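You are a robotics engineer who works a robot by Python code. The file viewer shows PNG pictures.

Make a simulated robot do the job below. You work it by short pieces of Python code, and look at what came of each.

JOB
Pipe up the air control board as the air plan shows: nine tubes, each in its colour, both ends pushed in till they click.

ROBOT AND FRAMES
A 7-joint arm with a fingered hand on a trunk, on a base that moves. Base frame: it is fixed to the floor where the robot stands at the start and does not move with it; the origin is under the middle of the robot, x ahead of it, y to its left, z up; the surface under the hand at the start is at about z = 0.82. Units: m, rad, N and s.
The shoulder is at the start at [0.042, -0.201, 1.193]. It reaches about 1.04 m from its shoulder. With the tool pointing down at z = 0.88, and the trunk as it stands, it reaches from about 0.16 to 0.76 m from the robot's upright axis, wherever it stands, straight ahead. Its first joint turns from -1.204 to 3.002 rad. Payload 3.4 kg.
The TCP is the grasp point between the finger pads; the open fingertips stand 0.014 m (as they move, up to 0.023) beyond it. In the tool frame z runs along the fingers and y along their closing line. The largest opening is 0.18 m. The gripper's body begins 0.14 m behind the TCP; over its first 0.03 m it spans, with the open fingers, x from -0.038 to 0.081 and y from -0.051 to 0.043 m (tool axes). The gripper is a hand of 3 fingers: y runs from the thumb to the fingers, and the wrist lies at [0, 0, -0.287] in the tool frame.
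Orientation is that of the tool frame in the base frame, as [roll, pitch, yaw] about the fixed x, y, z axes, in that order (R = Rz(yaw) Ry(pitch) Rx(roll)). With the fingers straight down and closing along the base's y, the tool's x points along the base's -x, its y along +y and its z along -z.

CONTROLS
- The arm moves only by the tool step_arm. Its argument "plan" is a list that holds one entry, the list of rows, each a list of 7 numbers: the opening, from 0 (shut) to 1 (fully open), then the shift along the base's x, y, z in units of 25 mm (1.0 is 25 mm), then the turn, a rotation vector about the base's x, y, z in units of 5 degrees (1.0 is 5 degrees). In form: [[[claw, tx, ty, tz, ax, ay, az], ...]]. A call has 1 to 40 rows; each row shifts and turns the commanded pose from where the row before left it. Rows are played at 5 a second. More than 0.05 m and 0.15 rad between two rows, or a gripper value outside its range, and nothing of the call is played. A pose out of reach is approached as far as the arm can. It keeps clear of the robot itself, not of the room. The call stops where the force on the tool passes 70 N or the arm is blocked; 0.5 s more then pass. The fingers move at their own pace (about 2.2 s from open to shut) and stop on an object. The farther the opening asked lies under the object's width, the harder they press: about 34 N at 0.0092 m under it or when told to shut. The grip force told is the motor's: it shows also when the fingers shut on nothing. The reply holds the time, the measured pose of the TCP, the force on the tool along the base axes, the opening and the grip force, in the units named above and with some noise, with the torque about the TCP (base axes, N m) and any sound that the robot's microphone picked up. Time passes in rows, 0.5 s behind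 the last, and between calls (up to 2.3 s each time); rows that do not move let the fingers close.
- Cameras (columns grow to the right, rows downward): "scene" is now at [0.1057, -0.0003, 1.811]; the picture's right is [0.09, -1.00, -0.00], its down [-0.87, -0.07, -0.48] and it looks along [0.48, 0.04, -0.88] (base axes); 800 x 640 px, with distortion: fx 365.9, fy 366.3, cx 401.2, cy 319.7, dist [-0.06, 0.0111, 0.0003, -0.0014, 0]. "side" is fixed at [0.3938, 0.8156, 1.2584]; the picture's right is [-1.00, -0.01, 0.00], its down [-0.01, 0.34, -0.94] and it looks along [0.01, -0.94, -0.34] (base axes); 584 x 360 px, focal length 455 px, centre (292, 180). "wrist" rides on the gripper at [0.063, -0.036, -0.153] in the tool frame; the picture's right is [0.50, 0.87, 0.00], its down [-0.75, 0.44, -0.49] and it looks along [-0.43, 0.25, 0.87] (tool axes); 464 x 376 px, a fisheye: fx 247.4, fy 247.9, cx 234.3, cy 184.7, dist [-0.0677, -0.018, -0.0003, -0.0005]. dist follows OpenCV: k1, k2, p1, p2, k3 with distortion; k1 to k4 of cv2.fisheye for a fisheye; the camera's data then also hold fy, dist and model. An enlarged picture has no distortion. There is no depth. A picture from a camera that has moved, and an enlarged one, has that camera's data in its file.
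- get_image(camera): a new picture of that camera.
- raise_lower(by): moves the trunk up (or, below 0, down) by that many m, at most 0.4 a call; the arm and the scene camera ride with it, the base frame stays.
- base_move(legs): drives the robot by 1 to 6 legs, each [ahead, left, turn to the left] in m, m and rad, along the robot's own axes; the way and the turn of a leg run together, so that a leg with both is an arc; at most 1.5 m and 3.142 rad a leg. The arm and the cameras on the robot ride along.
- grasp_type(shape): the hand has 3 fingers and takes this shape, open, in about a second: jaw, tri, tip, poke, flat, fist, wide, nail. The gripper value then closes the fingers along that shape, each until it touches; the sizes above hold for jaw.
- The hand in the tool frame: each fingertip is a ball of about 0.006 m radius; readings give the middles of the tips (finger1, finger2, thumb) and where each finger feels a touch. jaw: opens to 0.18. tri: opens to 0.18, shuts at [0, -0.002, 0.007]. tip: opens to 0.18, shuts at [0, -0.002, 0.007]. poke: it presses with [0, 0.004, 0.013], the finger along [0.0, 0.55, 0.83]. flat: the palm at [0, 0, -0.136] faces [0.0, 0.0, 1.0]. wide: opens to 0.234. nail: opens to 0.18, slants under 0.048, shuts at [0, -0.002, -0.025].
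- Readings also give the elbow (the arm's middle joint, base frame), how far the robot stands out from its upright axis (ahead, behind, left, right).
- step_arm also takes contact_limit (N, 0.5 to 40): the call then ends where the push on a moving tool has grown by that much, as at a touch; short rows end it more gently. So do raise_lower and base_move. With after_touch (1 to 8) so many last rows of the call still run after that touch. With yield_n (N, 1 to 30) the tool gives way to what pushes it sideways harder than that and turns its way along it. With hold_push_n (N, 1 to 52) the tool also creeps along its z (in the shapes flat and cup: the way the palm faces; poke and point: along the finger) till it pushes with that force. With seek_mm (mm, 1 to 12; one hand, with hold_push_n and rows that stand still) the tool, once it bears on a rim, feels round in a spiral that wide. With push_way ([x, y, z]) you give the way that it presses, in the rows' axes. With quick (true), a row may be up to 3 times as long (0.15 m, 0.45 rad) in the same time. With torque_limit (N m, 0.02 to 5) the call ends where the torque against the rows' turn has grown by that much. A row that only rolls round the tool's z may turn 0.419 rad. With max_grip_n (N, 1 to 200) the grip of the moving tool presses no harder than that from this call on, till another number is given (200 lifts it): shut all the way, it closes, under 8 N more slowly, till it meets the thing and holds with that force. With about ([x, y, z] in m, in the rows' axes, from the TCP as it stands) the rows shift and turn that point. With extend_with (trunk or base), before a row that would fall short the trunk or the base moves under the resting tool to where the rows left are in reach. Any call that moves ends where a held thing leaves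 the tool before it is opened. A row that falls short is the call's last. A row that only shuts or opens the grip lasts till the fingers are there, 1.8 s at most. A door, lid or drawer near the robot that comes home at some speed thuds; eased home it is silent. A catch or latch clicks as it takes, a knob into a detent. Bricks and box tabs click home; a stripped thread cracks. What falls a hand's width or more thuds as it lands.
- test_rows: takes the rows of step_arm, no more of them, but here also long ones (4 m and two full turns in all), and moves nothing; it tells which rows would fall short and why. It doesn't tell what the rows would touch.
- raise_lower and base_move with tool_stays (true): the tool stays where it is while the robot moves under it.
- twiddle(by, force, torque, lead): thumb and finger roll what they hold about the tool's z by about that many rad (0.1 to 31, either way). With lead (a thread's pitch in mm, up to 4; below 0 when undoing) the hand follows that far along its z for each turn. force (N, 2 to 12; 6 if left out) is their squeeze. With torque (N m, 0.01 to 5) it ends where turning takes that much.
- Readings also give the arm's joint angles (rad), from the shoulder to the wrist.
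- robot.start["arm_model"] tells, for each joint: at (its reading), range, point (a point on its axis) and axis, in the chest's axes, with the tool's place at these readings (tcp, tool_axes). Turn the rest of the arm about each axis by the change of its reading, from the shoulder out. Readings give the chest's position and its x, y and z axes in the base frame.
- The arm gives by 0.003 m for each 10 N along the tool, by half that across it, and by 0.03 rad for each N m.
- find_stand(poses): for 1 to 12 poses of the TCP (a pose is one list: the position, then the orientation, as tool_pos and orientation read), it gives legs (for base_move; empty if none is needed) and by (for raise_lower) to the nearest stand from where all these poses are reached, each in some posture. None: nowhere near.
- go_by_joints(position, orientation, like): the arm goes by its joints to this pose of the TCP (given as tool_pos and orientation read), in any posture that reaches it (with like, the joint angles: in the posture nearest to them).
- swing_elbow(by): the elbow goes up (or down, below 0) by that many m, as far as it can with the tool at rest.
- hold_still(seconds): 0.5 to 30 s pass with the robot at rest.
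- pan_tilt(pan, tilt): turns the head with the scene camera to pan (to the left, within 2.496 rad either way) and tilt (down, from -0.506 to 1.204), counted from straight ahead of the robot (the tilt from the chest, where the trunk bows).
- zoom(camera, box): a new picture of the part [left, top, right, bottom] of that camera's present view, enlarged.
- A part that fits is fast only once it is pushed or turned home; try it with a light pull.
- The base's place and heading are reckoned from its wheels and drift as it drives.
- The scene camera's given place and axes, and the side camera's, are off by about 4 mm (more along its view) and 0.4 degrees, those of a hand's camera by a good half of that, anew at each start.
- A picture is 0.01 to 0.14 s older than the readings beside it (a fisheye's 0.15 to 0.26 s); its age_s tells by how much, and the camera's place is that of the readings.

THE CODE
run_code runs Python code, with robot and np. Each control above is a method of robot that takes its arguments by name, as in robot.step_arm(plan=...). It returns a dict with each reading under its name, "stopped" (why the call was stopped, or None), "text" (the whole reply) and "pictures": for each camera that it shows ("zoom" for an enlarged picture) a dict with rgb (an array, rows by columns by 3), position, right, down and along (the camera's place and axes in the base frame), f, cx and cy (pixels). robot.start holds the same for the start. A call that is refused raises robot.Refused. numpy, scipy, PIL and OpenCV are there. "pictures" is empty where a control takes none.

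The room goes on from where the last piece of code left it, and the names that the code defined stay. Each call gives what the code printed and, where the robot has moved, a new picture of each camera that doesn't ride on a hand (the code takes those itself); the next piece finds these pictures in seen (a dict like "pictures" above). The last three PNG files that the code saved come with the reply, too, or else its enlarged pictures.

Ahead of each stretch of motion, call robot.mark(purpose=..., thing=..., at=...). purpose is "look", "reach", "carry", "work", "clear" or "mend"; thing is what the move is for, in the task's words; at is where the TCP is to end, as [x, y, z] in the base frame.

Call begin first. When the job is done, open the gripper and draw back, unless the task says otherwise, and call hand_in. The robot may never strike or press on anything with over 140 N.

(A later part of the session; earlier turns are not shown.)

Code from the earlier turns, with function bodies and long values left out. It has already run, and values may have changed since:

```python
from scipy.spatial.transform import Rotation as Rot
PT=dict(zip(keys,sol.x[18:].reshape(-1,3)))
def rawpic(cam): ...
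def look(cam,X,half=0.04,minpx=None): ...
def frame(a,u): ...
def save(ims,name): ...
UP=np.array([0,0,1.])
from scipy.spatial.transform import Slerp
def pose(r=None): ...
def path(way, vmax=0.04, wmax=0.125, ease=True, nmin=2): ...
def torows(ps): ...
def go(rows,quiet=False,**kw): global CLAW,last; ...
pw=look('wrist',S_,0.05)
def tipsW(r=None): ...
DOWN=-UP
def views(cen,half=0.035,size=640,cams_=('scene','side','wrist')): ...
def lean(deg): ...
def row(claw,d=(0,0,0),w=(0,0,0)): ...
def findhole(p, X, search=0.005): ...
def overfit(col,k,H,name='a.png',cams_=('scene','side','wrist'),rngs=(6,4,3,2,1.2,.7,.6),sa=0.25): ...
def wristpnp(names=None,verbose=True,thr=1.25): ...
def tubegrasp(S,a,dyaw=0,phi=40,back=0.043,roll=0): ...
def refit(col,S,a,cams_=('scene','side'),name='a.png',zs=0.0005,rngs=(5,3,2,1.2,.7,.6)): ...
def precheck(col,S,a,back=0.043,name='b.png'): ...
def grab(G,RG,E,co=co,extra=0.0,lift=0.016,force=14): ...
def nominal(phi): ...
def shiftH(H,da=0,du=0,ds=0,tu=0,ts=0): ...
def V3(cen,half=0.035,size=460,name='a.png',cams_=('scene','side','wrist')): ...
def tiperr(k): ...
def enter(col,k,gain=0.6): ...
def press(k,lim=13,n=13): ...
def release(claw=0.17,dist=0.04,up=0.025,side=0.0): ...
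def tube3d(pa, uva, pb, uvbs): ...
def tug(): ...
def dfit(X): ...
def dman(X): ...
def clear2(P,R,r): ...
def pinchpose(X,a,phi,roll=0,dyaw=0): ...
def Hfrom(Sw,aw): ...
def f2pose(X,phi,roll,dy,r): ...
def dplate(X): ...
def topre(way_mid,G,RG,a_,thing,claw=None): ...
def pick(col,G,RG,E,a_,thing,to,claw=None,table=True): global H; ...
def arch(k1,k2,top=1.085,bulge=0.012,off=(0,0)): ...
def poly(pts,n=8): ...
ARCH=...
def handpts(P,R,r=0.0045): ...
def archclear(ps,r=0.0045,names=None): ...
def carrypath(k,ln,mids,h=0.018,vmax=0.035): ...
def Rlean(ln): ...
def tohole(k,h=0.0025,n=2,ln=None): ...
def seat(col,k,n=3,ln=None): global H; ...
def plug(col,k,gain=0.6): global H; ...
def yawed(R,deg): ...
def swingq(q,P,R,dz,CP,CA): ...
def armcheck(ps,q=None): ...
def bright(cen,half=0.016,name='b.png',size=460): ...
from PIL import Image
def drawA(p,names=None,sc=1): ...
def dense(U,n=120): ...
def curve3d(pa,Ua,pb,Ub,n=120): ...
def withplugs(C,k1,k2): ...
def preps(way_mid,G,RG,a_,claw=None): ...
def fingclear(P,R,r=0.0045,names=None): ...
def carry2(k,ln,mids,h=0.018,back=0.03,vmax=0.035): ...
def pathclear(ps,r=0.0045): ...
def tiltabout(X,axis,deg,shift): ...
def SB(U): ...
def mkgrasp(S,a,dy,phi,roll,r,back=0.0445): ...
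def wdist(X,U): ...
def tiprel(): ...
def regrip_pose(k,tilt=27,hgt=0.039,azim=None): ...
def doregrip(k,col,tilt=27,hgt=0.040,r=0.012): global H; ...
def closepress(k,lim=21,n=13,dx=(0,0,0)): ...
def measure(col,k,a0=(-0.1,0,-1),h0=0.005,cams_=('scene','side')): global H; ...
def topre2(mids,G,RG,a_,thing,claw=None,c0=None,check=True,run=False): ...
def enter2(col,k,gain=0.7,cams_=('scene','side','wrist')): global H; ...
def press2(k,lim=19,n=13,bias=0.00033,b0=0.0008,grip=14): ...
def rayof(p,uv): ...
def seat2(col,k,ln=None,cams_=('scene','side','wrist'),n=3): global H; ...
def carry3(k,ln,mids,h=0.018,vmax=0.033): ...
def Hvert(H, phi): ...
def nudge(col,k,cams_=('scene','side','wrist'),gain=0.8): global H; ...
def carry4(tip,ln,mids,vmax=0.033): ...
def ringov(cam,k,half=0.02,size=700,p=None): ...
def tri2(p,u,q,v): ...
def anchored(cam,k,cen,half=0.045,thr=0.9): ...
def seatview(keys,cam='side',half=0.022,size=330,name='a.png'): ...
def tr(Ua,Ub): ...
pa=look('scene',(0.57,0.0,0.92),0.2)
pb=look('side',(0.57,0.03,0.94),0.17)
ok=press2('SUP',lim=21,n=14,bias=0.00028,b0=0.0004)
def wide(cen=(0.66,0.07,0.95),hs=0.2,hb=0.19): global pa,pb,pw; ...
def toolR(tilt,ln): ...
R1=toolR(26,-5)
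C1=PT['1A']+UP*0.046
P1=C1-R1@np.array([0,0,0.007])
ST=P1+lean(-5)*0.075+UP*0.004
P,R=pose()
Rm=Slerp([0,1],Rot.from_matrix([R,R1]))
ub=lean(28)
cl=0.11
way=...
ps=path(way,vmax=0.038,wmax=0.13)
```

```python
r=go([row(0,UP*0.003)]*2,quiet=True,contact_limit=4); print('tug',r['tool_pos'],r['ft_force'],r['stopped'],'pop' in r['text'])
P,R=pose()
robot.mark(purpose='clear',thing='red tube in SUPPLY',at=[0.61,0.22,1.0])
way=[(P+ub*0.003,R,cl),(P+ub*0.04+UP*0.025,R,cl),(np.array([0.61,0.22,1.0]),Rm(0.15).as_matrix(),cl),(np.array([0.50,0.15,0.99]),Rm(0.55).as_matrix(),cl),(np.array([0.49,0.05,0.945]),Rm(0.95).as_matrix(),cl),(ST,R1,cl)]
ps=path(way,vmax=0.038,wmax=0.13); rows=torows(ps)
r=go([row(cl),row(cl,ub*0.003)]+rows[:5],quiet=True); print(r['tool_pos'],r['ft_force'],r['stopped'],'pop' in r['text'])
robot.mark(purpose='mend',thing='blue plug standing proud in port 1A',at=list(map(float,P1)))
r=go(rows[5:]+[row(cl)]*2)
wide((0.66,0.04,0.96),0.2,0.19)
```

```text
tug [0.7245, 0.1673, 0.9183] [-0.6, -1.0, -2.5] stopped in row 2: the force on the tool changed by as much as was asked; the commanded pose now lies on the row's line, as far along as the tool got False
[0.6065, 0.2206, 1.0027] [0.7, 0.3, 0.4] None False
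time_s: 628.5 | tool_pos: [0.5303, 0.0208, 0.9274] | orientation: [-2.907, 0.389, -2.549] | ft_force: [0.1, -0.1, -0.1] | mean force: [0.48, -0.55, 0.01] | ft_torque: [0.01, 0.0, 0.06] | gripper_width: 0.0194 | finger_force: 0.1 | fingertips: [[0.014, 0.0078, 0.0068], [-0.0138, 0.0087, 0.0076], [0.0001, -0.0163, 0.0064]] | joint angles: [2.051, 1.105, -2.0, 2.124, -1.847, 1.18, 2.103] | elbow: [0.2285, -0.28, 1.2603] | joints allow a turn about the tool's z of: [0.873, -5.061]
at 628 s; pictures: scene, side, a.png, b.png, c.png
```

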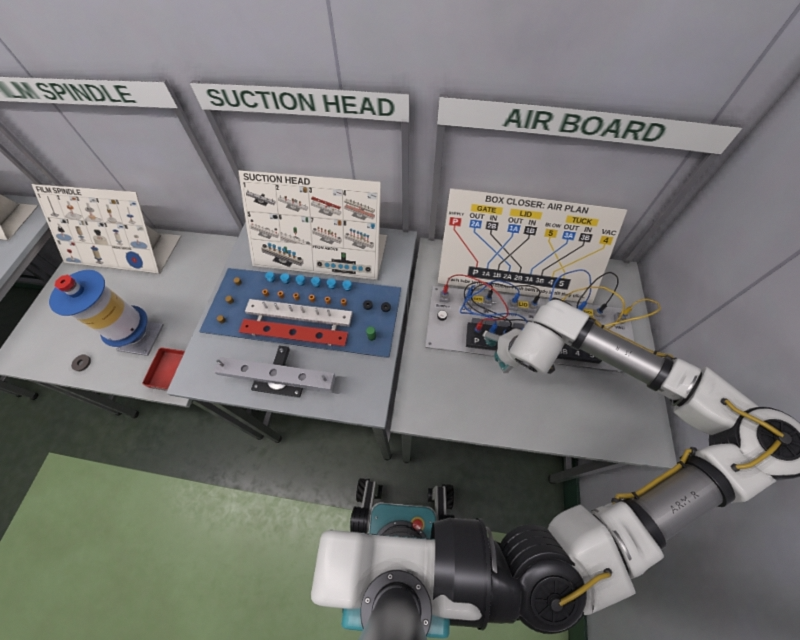

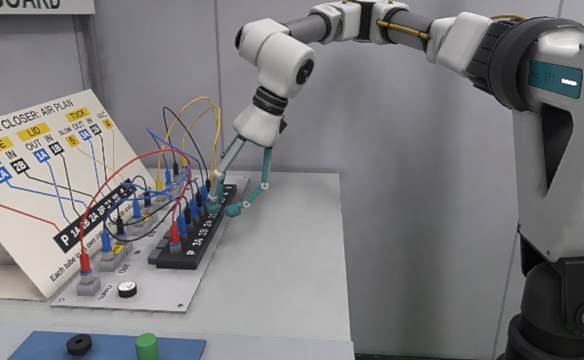

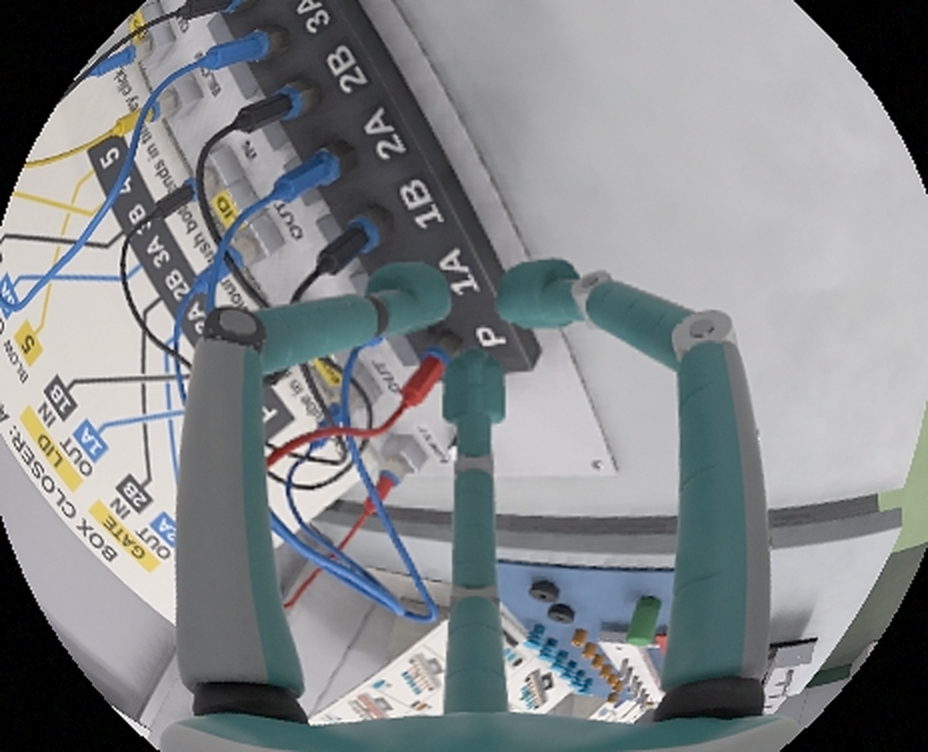

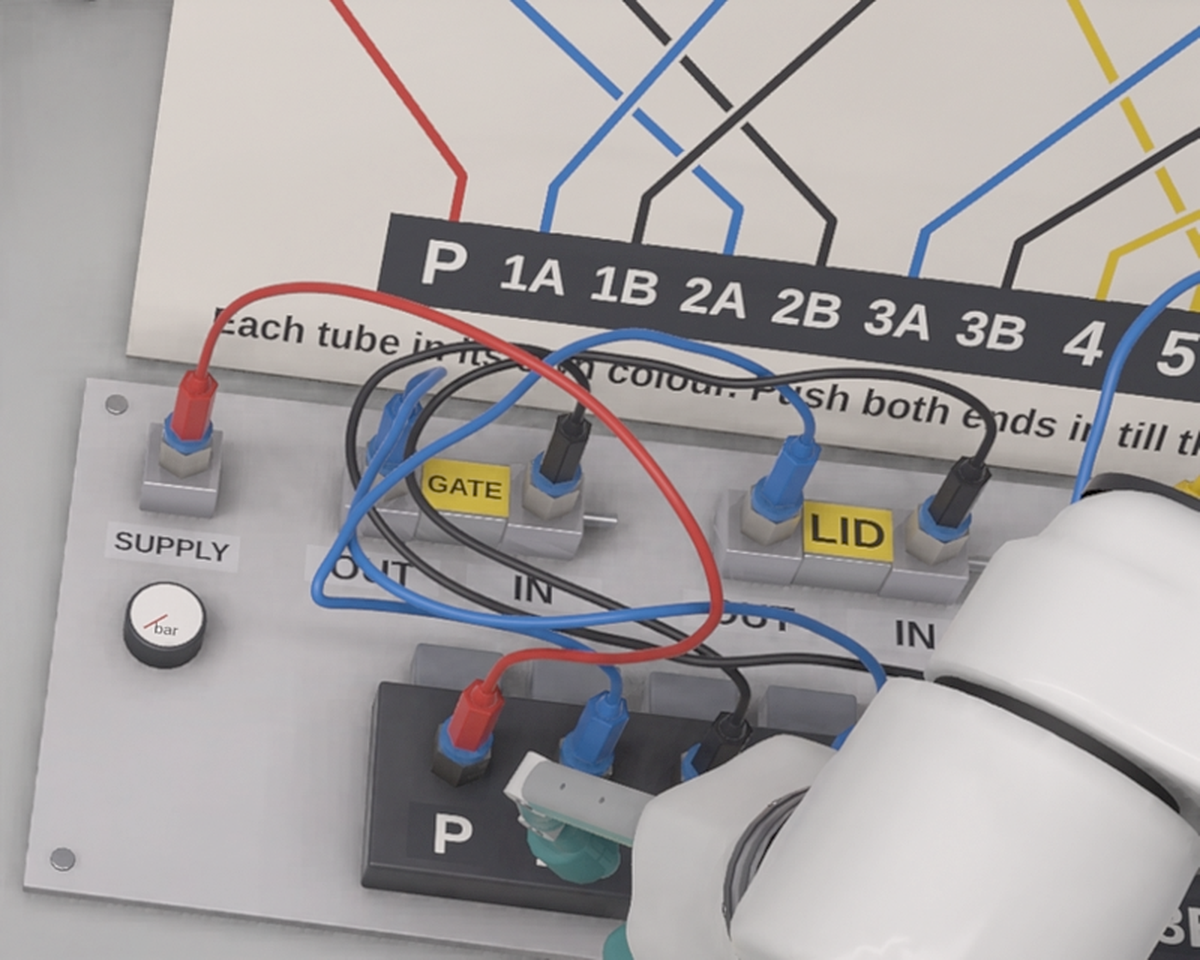

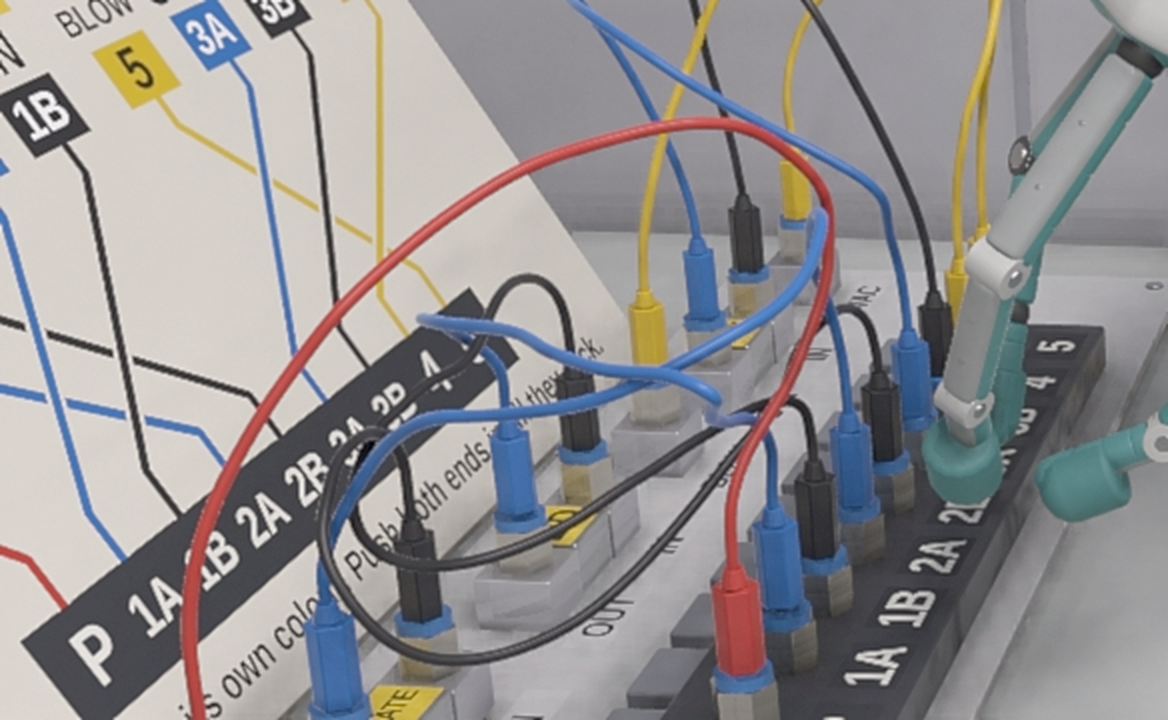

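```python
ARCH['r']=tr([(200,372),(213,325),(250,295),(310,287),(400,302),(490,340),(580,395),(650,470),(700,545),(717,600),(700,640),(640,657),(560,654),(510,660),(488,685)],
 [(200,760),(190,640),(200,550),(250,430),(330,320),(430,235),(540,163),(640,132),(720,123),(790,150),(825,205),(820,310),(780,400),(740,465),(731,520),(732,570)])
ARCH['g']=tr([(408,398),(440,372),(415,385),(385,440),(358,505),(355,555),(395,595),(470,618),(570,622),(660,612),(750,610),(820,625),(870,660),(883,690),(870,730)],
 [(328,600),(325,560),(350,495),(385,440),(425,418),(540,408),(620,393),(700,357),(770,312),(808,265),(818,215),(826,260),(840,340),(850,410)])
ARCH['e']=tr([(805,437),(803,412),(760,370),(700,348),(640,332),(580,345),(520,390),(440,447),(370,500),(330,560),(317,598),(370,605),(470,615),(560,637),(605,665),(613,695)],
 [(510,422),(500,375),(470,340),(422,320),(490,325),(560,350),(620,370),(680,378),(715,397),(716,417),(760,425),(771,470),(773,510)])
ARCH['d']=tr([(978,460),(990,425),(960,392),(880,373),(800,380),(740,383),(660,368),(570,355),(480,370),(430,405),(412,460),(440,520),(520,570),(620,612),(700,655),(740,685),(740,715)],
 [(572,368),(565,320),(528,278),(495,305),(470,350),(410,385),(365,440),(353,500),(380,548),(430,567),(520,550),(600,505),(700,440),(770,405),(800,403),(813,462)])
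for k in 'rged': print(k, ARCH[k][::3].round(3).tolist())
seatview(['SUP','P','1A','1B','2A','GO','GI','LO','LI','2B','3A','BL'],'side',name='a.png')
seatview(['SUP','P','1A','GO','GI','LO','LI'],'scene',name='b.png')
```

```text
res mm [0.4 1.5 4.2] len 0.428
res mm [0.3 0.9 2.4] len 0.427
res mm [0.4 1.1 2.6] len 0.413
res mm [0.5 1.3 2.2] len 0.419
r [[0.738, 0.163, 0.894], [0.732, 0.164, 0.927], [0.727, 0.157, 0.956], [0.718, 0.141, 0.979], [0.702, 0.13, 1.001], [0.689, 0.109, 1.013], [0.67, 0.091, 1.027], [0.654, 0.072, 1.034], [0.635, 0.056, 1.038], [0.617, 0.042, 1.037], [0.602, 0.028, 1.03], [0.589, 0.017, 1.012], [0.591, 0.016, 0.976], [0.595, 0.03, 0.959], [0.609, 0.035, 0.935], [0.612, 0.057, 0.926]]
g [[0.727, 0.09, 0.905], [0.726, 0.083, 0.923], [0.712, 0.086, 0.944], [0.69, 0.099, 0.964], [0.667, 0.108, 0.971], [0.644, 0.117, 0.976], [0.624, 0.121, 0.982], [0.605, 0.121, 0.99], [0.591, 0.111, 0.996], [0.582, 0.093, 1.001], [0.584, 0.072, 0.997], [0.584, 0.052, 0.998], [0.586, 0.033, 1.003], [0.591, 0.012, 0.998], [0.596, -0.011, 0.99], [0.601, -0.036, 0.969], [0.604, -0.055, 0.938], [0.604, -0.061, 0.911]]
e [[0.72, -0.049, 0.904], [0.718, -0.043, 0.923], [0.72, -0.024, 0.942], [0.719, 0.003, 0.957], [0.713, 0.03, 0.969], [0.694, 0.055, 0.978], [0.671, 0.076, 0.984], [0.651, 0.096, 0.987], [0.634, 0.113, 0.989], [0.618, 0.124, 0.99], [0.604, 0.13, 0.991], [0.594, 0.13, 0.985], [0.602, 0.102, 0.968], [0.609, 0.076, 0.956], [0.61, 0.051, 0.944], [0.608, 0.032, 0.93], [0.609, 0.025, 0.91]]
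d [[0.716, -0.109, 0.902], [0.719, -0.102, 0.93], [0.723, -0.072, 0.941], [0.726, -0.046, 0.932], [0.714, -0.013, 0.945], [0.717, 0.016, 0.947], [0.718, 0.045, 0.949], [0.73, 0.05, 0.93], [0.721, 0.078, 0.926], [0.703, 0.09, 0.915], [0.681, 0.088, 0.915], [0.663, 0.077, 0.917], [0.649, 0.058, 0.922], [0.636, 0.036, 0.927], [0.621, 0.012, 0.93], [0.609, -0.013, 0.924]]
at 628 s; pictures: a.png, b.png
```

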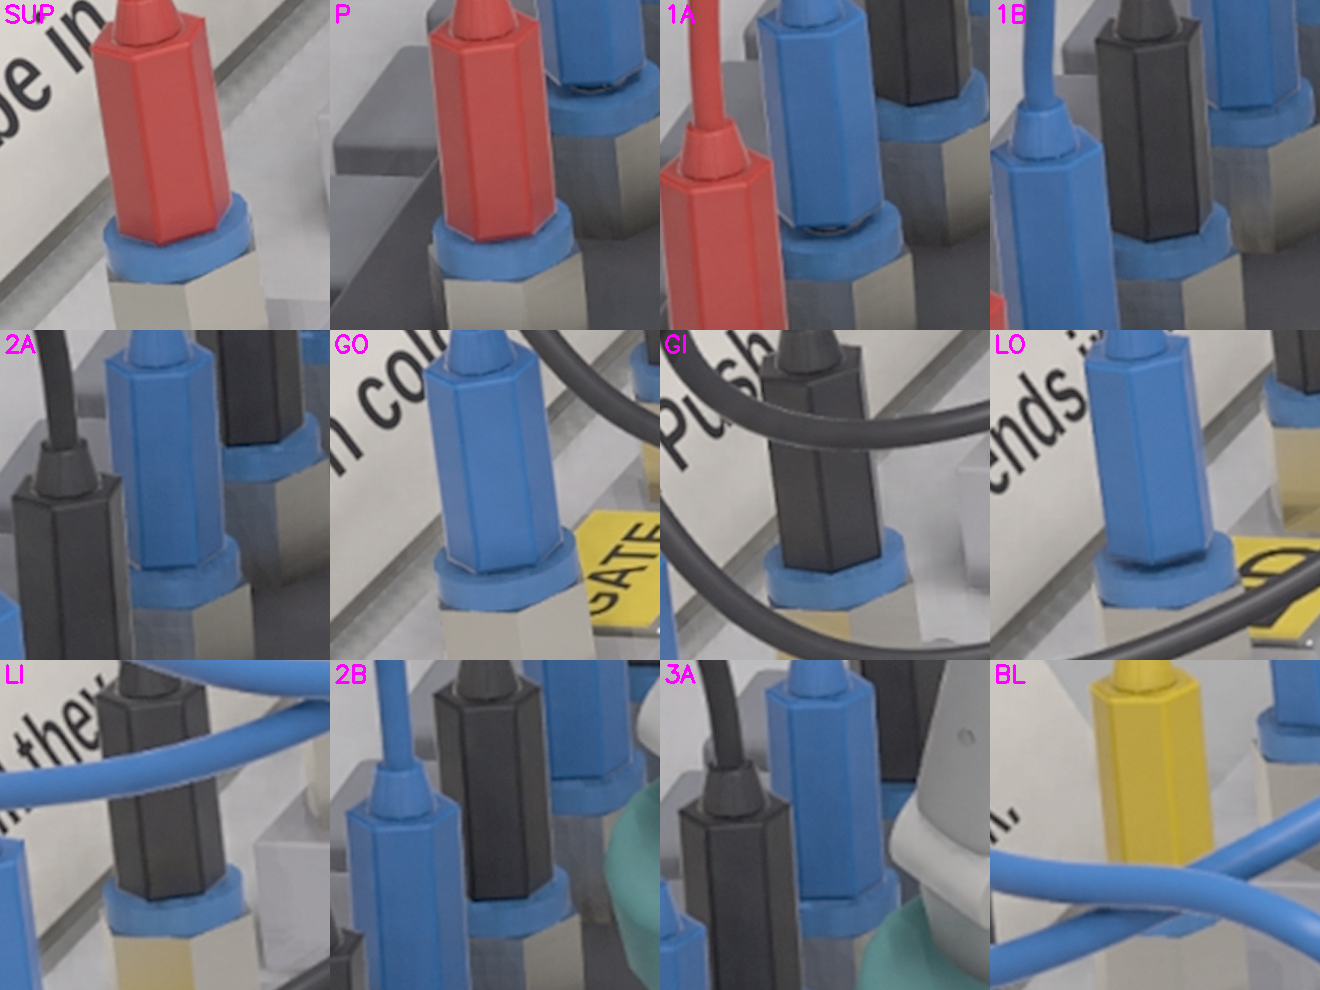

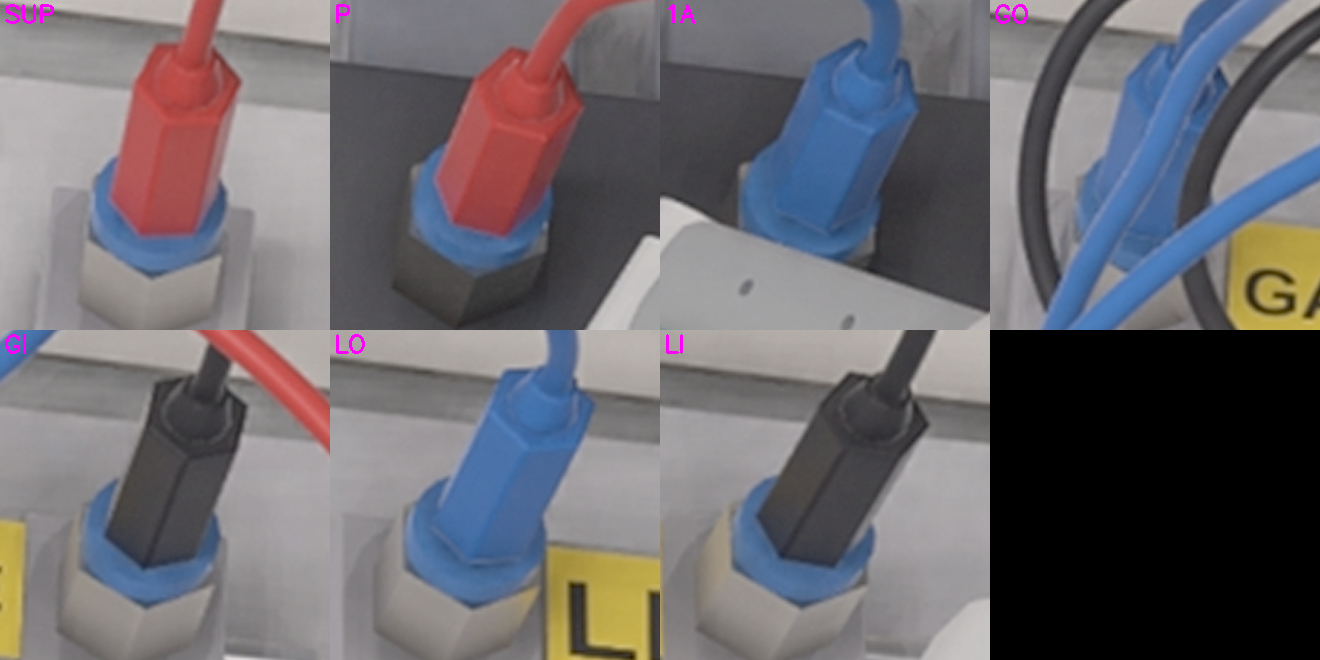

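```python
P,R=pose(); T=tipsW().mean(0)
tgt=PT['1A']+np.array([-0.001,-0.002,0.0455]); d=tgt-T; print(d)
rows=[row(cl,np.array([d[0]*0.3,d[1]*0.7,d[2]*0.6])),row(cl,np.array([d[0]*0.35,d[1]*0.3,d[2]*0.4])),row(cl,np.array([d[0]*0.25,0,0])),row(cl,np.array([d[0]*0.1,0,0])),row(cl),row(cl)]
r=go(rows,contact_limit=4)
print(((tipsW()-PT['1A'])*1000).round(1), ((tipsW().mean(0)-PT['1A'])*1000).round(1))
v=views(PT['1A']+UP*0.035,0.04,560); save([(255*(p['rgb']/255.)**0.6).astype(np.uint8) for p in v],'b.png')
S,a=measure('B','1A',a0=(0,0,-1),h0=0.002,cams_=('side','wrist'))
```

```text
[ 0.076  0.001 -0.008]
time_s: 632.3 | tool_pos: [0.6054, 0.0242, 0.9162] | orientation: [-2.904, 0.392, -2.548] | ft_force: [-2.0, 0.7, -1.1] | mean force: [-0.66, 0.0, -0.52] | ft_torque: [-0.01, -0.08, 0.02] | gripper_width: 0.019 | finger_force: 0.0 | fingertips: [[0.014, 0.0078, 0.0068], [-0.0141, 0.0089, 0.0086], [0.0001, -0.0163, 0.0064]] | joint angles: [2.014, 0.976, -2.019, 1.885, -1.792, 1.091, 2.0] | elbow: [0.2704, -0.2519, 1.2661] | joints allow a turn about the tool's z of: [1.047, -4.887]
[[-15.7  -0.5  35.2]
 [  6.1  15.   44.1]
 [  6.1 -13.9  46.2]] [-1.2  0.2 41.8]
side hole shift mm [0.2 1.8] score 0.34
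wrist hole shift mm [2.1 3. ] score 0.48
tip-hole mm [ -0.9  -1.4 -11.8] axis [-0.008 -0.031 -0.999] fit 0.08 [29, 9] [ 0.001  0.     0.     0.009 -0.031  0.261]
S-hole [-0.8 -1.   1.2] tips-hole [[-15.7, -0.5, 35.2], [6.1, 15.0, 44.1], [6.1, -13.9, 46.2]]
[[-33.9, 15.2, -0.2], [-43.4, -6.8, 14.6], [-44.6, -6.2, -14.4]] [-40.633   0.733   0.   ]
at 632 s; pictures: scene, side, b.png, a.png
```

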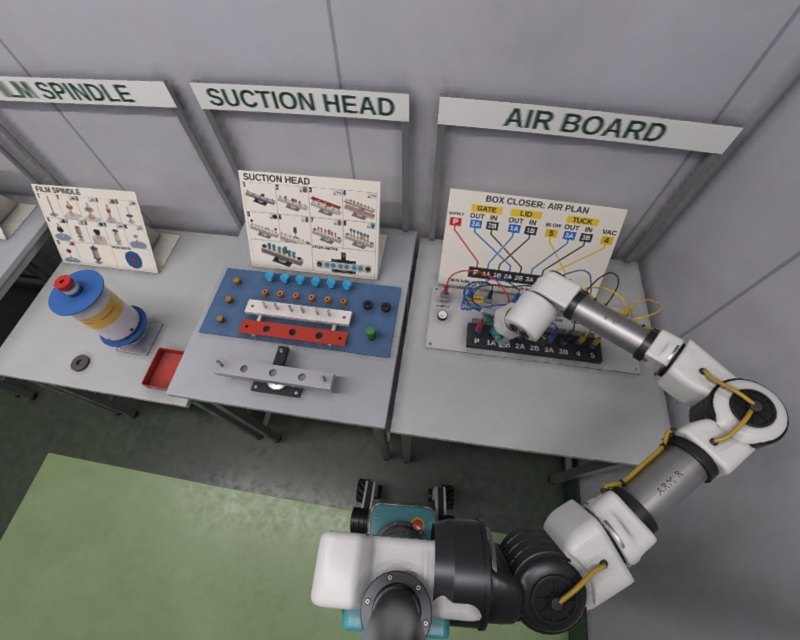

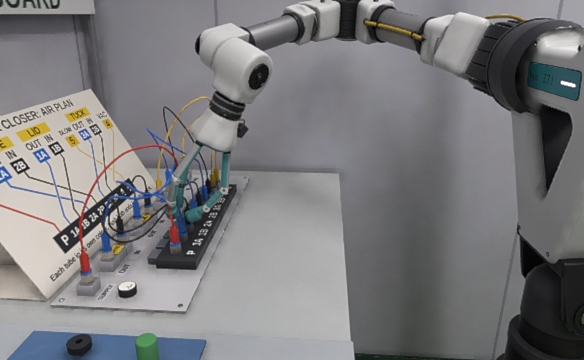

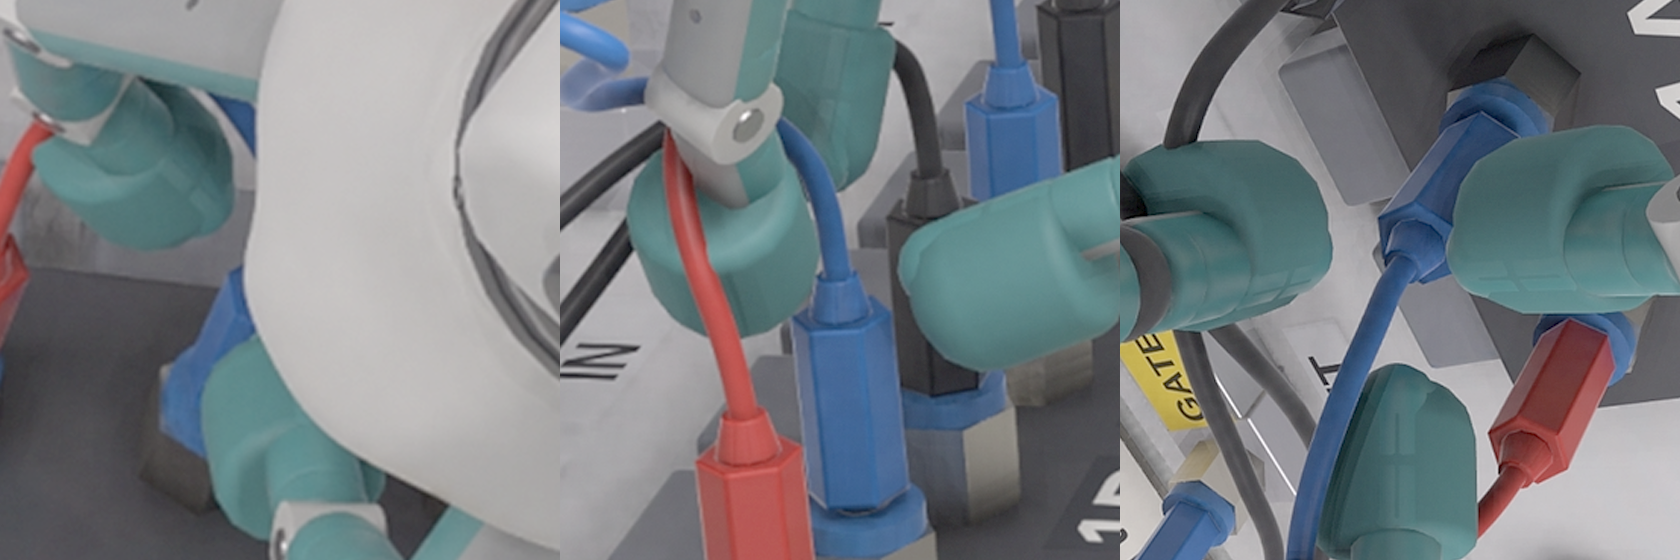

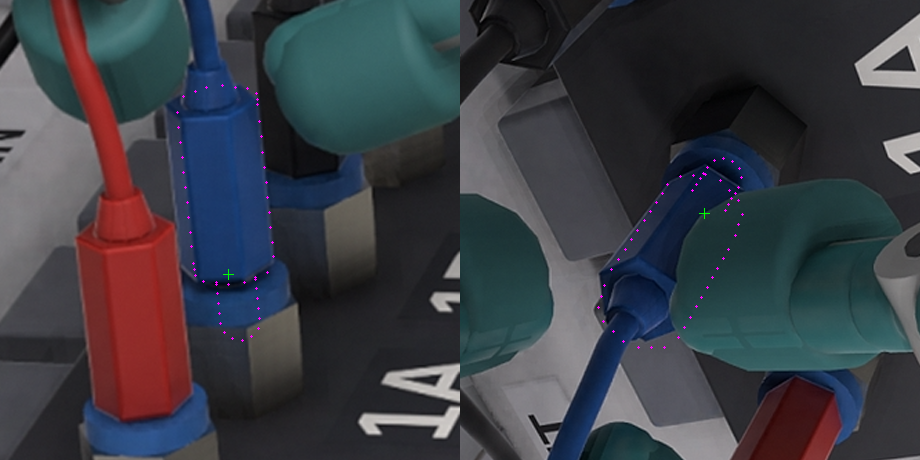

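```python
r=go([row(0,np.array([0,-0.0015,0.0025])),row(0),row(0)],max_grip_n=12,quiet=True); print(r['tool_pos'],r['ft_force'],r['fingertips'])
ub=lean(-5)
r=go([row(0,-UP*0.002+ub*0.0008)]+[row(0,-UP*0.002+ub*0.0002)]*9,contact_limit=20,max_grip_n=14)
ok='snap' in r['text']; print('snap',ok)
bright(PT['1A']+UP*0.018,half=0.03)
```

```text
[0.6074, 0.0225, 0.9211] [-1.7, 0.2, 1.0] [[0.006, 0.0039, 0.0091], [-0.0064, 0.0058, 0.0088], [0.0004, -0.0061, 0.0091]]
time_s: 636.2 | tool_pos: [0.6052, 0.0236, 0.9152] | orientation: [-2.903, 0.398, -2.549] | ft_force: [-1.4, 0.5, 8.5] | ft_torque: [-0.03, -0.03, 0.01] | gripper_width: 0.0001 | finger_force: 7.3 | fingertips: [[0.0056, 0.0026, 0.0083], [-0.0017, 0.0039, 0.0072], [-0.0001, -0.0066, 0.0074]] | joint angles: [1.998, 0.984, -2.009, 1.888, -1.805, 1.084, 1.998] | elbow: [0.2713, -0.2547, 1.26] | joints allow a turn about the tool's z of: [1.047, -5.061] | stopped in row 10: the force on the tool changed by as much as was asked; the commanded pose now lies on the row's line, as far along as the tool got
snap False
at 636 s; pictures: scene, side, b.png
```

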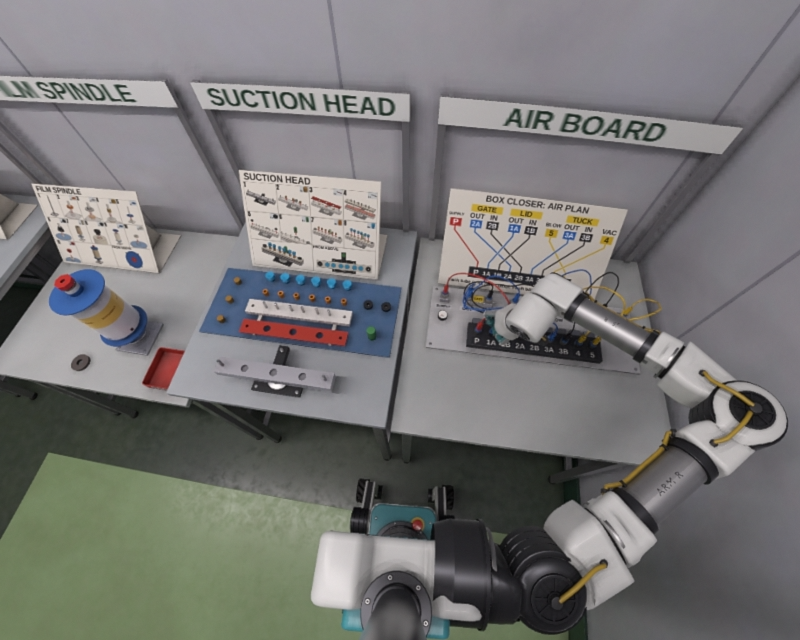

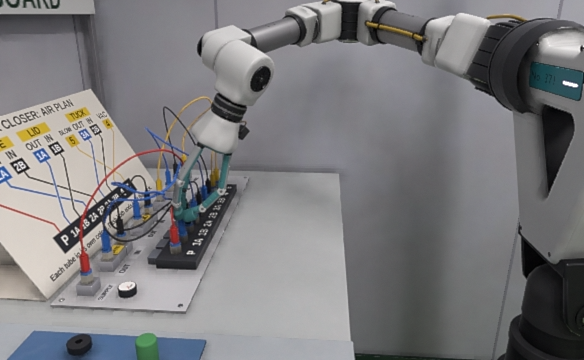

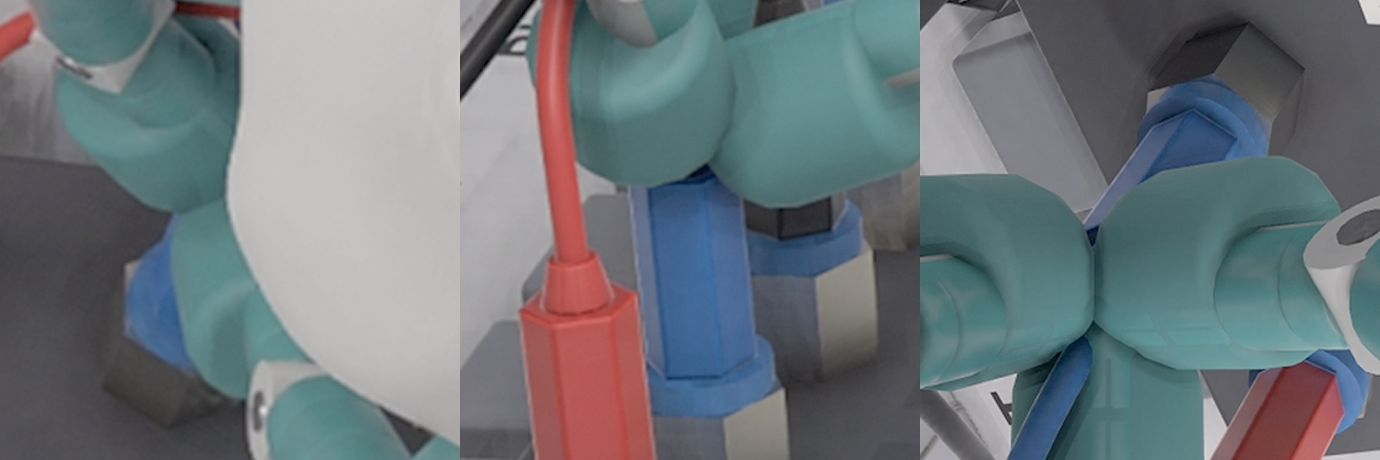

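```python
r=go([row(0,UP*0.002)]*5+[row(0)]*2,contact_limit=5)
print('pop' in r['text'])
bright(PT['1A']+UP*0.018,half=0.03)
```

```text
time_s: 638.1 | tool_pos: [0.6055, 0.0235, 0.9191] | orientation: [-2.904, 0.395, -2.548] | ft_force: [0.0, 0.1, 0.6] | mean force: [-1.52, 0.54, -2.41] | ft_torque: [-0.08, 0.07, 0.0] | gripper_width: 0.0001 | finger_force: 14.0 | fingertips: [[0.0053, 0.0041, 0.0078], [-0.0019, 0.0038, 0.0075], [-0.0003, -0.0057, 0.007]] | joint angles: [2.005, 0.986, -2.002, 1.888, -1.796, 1.098, 1.993] | elbow: [0.2696, -0.2538, 1.2614] | joints allow a turn about the tool's z of: [1.047, -4.887] | stopped in row 7: the force on the tool changed by as much as was asked; the commanded pose now lies on the row's line, as far along as the tool got
False
at 638 s; pictures: scene, side, b.png
```

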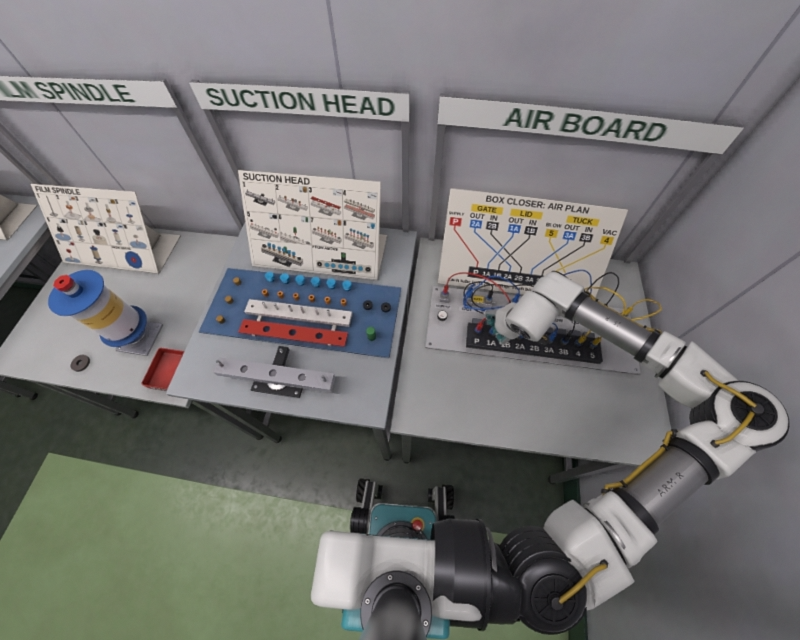

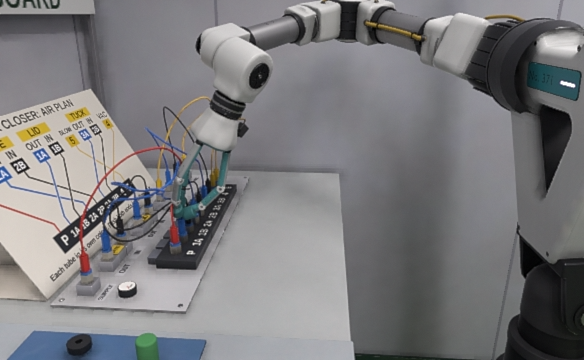

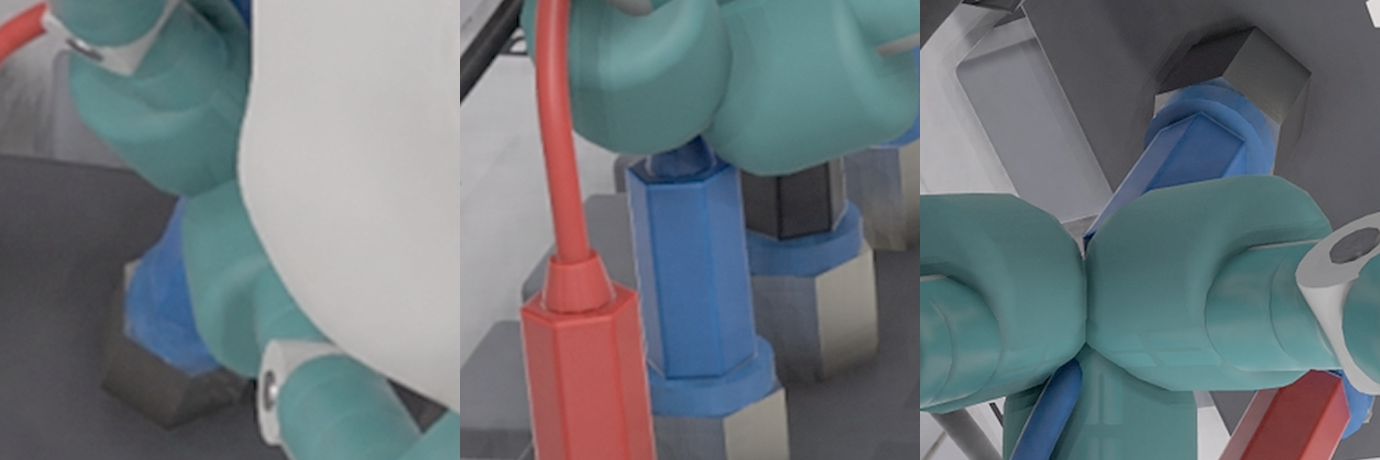

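```python
for tilt in (18,22,26):
  for ln in (-20,-5,10,25):
    Rl=toolR(tilt,ln); Pl=PT['LO']+UP*0.044-Rl@np.array([0,0,0.007])
    out={}
    for back in (0.028,):
        for dz in np.arange(0,0.2,0.01):
            for nm,v in fingclear(Pl+lean(ln)*back+UP*dz,Rl,0.016).items():
                out[nm]=np.minimum(out.get(nm,[99]*5),v).tolist()
    print(tilt,ln,'descent',out); print('      final',fingclear(Pl,Rl,0.016))
```

```text
18 -20 descent {'e': [35, 15, 18, 99, 99], 'a': [14, 66, 12, 23, 50], 'K1': [78, 99, 68, 54, 22], 'd': [38, 12, 5, 95, 99], 'f': [15, 50, 85, 88, 99], 'g': [25, 76, 94, 59, 99]}
      final {'e': [7, -4, 12, 88, 152], 'a': [25, 82, 35, 22, 31], 'K1': [84, 132, 87, 62, 14], 'd': [27, 0, 4, 84, 121]}
18 -5 descent {'e': [34, 9, 17, 96, 99], 'a': [42, 77, 12, 36, 51], 'd': [38, 3, 13, 98, 99], 'f': [9, 41, 81, 81, 99], 'g': [5, 82, 89, 49, 97]}
      final {'e': [6, 4, 12, 82, 150], 'a': [44, 90, 29, 31, 37], 'd': [27, 9, -1, 86, 125], 'g': [29, 87, 117, 65, 101]}
18 10 descent {'e': [33, -2, 17, 84, 99], 'a': [65, 86, 10, 50, 56], 'd': [23, -5, 21, 92, 99], 'f': [11, 36, 75, 79, 99], 'g': [7, 82, 84, 44, 76]}
      final {'e': [6, 8, 12, 76, 146], 'a': [65, 98, 25, 42, 45], 'd': [26, 11, -5, 82, 130]}
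18 25 descent {'e': [31, -3, 16, 70, 99], 'a': [86, 95, 17, 65, 70], 'd': [18, -2, 24, 88, 99], 'f': [22, 36, 69, 81, 95], 'g': [22, 83, 77, 45, 57], 'r': [25, 66, 87, 22, 57]}
      final {'e': [5, 9, 12, 69, 134], 'a': [86, 104, 21, 52, 56], 'd': [25, 11, 0, 79, 120]}
22 -20 descent {'e': [34, 15, 19, 99, 99], 'a': [13, 66, 8, 22, 52], 'K1': [78, 99, 63, 50, 22], 'd': [38, 14, 7, 97, 99], 'f': [10, 52, 85, 82, 99], 'g': [23, 69, 93, 54, 99]}
      final {'Y1': [110, 141, 90, 78, 29], 'e': [7, -4, 12, 90, 153], 'a': [22, 78, 28, 18, 34], 'K1': [82, 127, 80, 57, 11], 'd': [27, -1, 2, 84, 122]}
22 -5 descent {'e': [34, 11, 18, 99, 99], 'a': [42, 76, 8, 36, 49], 'd': [36, 5, 15, 95, 99], 'f': [4, 43, 80, 75, 99], 'g': [1, 74, 88, 42, 93]}
      final {'e': [6, 2, 12, 84, 151], 'a': [43, 88, 24, 30, 37], 'd': [27, 7, -2, 86, 127], 'f': [26, 39, 85, 84, 102], 'g': [25, 86, 113, 56, 94]}
22 10 descent {'e': [33, 1, 17, 84, 99], 'a': [65, 82, 10, 52, 56], 'd': [19, -3, 22, 90, 99], 'f': [6, 37, 73, 72, 99], 'g': [4, 81, 81, 35, 71], 'r': [35, 60, 94, 24, 83]}
      final {'e': [6, 7, 12, 76, 146], 'a': [66, 98, 22, 42, 43], 'd': [27, 10, -4, 82, 125], 'f': [27, 45, 87, 82, 97], 'g': [29, 91, 105, 52, 73]}
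22 25 descent {'e': [31, -3, 16, 67, 99], 'a': [86, 95, 19, 69, 72], 'd': [13, -2, 25, 87, 99], 'f': [17, 35, 67, 74, 89], 'g': [19, 81, 73, 35, 51], 'r': [21, 57, 78, 12, 51]}
      final {'e': [5, 8, 12, 67, 126], 'a': [87, 106, 21, 54, 55], 'd': [26, 11, 3, 78, 113]}
26 -20 descent {'e': [34, 15, 19, 99, 99], 'a': [13, 65, 2, 21, 53], 'K1': [78, 99, 58, 48, 23], 'd': [37, 16, 9, 99, 99], 'f': [6, 54, 85, 77, 99], 'g': [21, 62, 93, 49, 99]}
      final {'Y1': [110, 141, 87, 75, 29], 'e': [7, -2, 13, 92, 154], 'a': [20, 74, 21, 15, 36], 'K1': [80, 122, 74, 52, 8], 'd': [28, -2, 0, 85, 122], 'f': [25, 38, 83, 81, 106]}
26 -5 descent {'e': [33, 14, 18, 99, 99], 'a': [42, 76, 5, 35, 48], 'd': [34, 7, 17, 90, 99], 'f': [0, 44, 78, 69, 96], 'g': [-3, 66, 87, 35, 89]}
      final {'e': [6, -1, 13, 85, 152], 'a': [43, 86, 20, 29, 35], 'd': [28, 5, -3, 87, 128], 'f': [20, 39, 85, 76, 94], 'g': [20, 86, 105, 47, 88]}
26 10 descent {'e': [33, 3, 17, 84, 99], 'a': [65, 82, 9, 53, 55], 'd': [14, -1, 22, 84, 99], 'f': [0, 37, 71, 65, 95], 'g': [1, 72, 77, 26, 66], 'r': [31, 52, 87, 16, 79]}
      final {'e': [6, 7, 12, 76, 140], 'a': [66, 98, 19, 43, 40], 'd': [27, 9, -2, 82, 118], 'f': [21, 44, 87, 73, 90], 'g': [25, 89, 96, 42, 65]}
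26 25 descent {'e': [27, -5, 16, 64, 99], 'a': [91, 99, 20, 71, 74], 'd': [9, -3, 25, 80, 99], 'f': [13, 35, 64, 68, 84], 'g': [16, 78, 68, 26, 45], 'r': [17, 47, 69, 2, 45]}
      final {'e': [5, 8, 12, 64, 118], 'a': [89, 107, 21, 57, 55], 'd': [27, 10, 5, 77, 105], 'r': [43, 73, 93, 25, 53]}
at 638 s; pictures: none, as the robot has not moved
```

```python
P,R=pose(); ub=lean(-5); d=ub*0.08+UP*0.012
robot.mark(purpose='clear',thing='blue tube in port 1A',at=list(map(float,P+d)))
r=go([row(cl),row(cl,ub*0.003),row(cl,d*0.15),row(cl,d*0.3),row(cl,d*0.3),row(cl,d*0.25)],contact_limit=6)
wide((0.66,-0.03,0.96),0.2,0.19)
```

```text
time_s: 642.9 | tool_pos: [0.5219, 0.0207, 0.9307] | orientation: [-2.904, 0.397, -2.549] | ft_force: [0.6, -0.6, 0.1] | ft_torque: [0.05, 0.04, 0.0] | gripper_width: 0.0203 | finger_force: 0.0 | fingertips: [[0.0158, 0.009, 0.0071], [-0.0146, 0.0078, 0.0074], [0.0, -0.0162, 0.0069]] | joint angles: [2.094, 1.124, -2.012, 2.159, -1.833, 1.194, 2.112] | elbow: [0.2229, -0.2841, 1.2578] | joints allow a turn about the tool's z of: [0.873, -5.061]
at 643 s; pictures: scene, side, a.png, b.png, c.png
```

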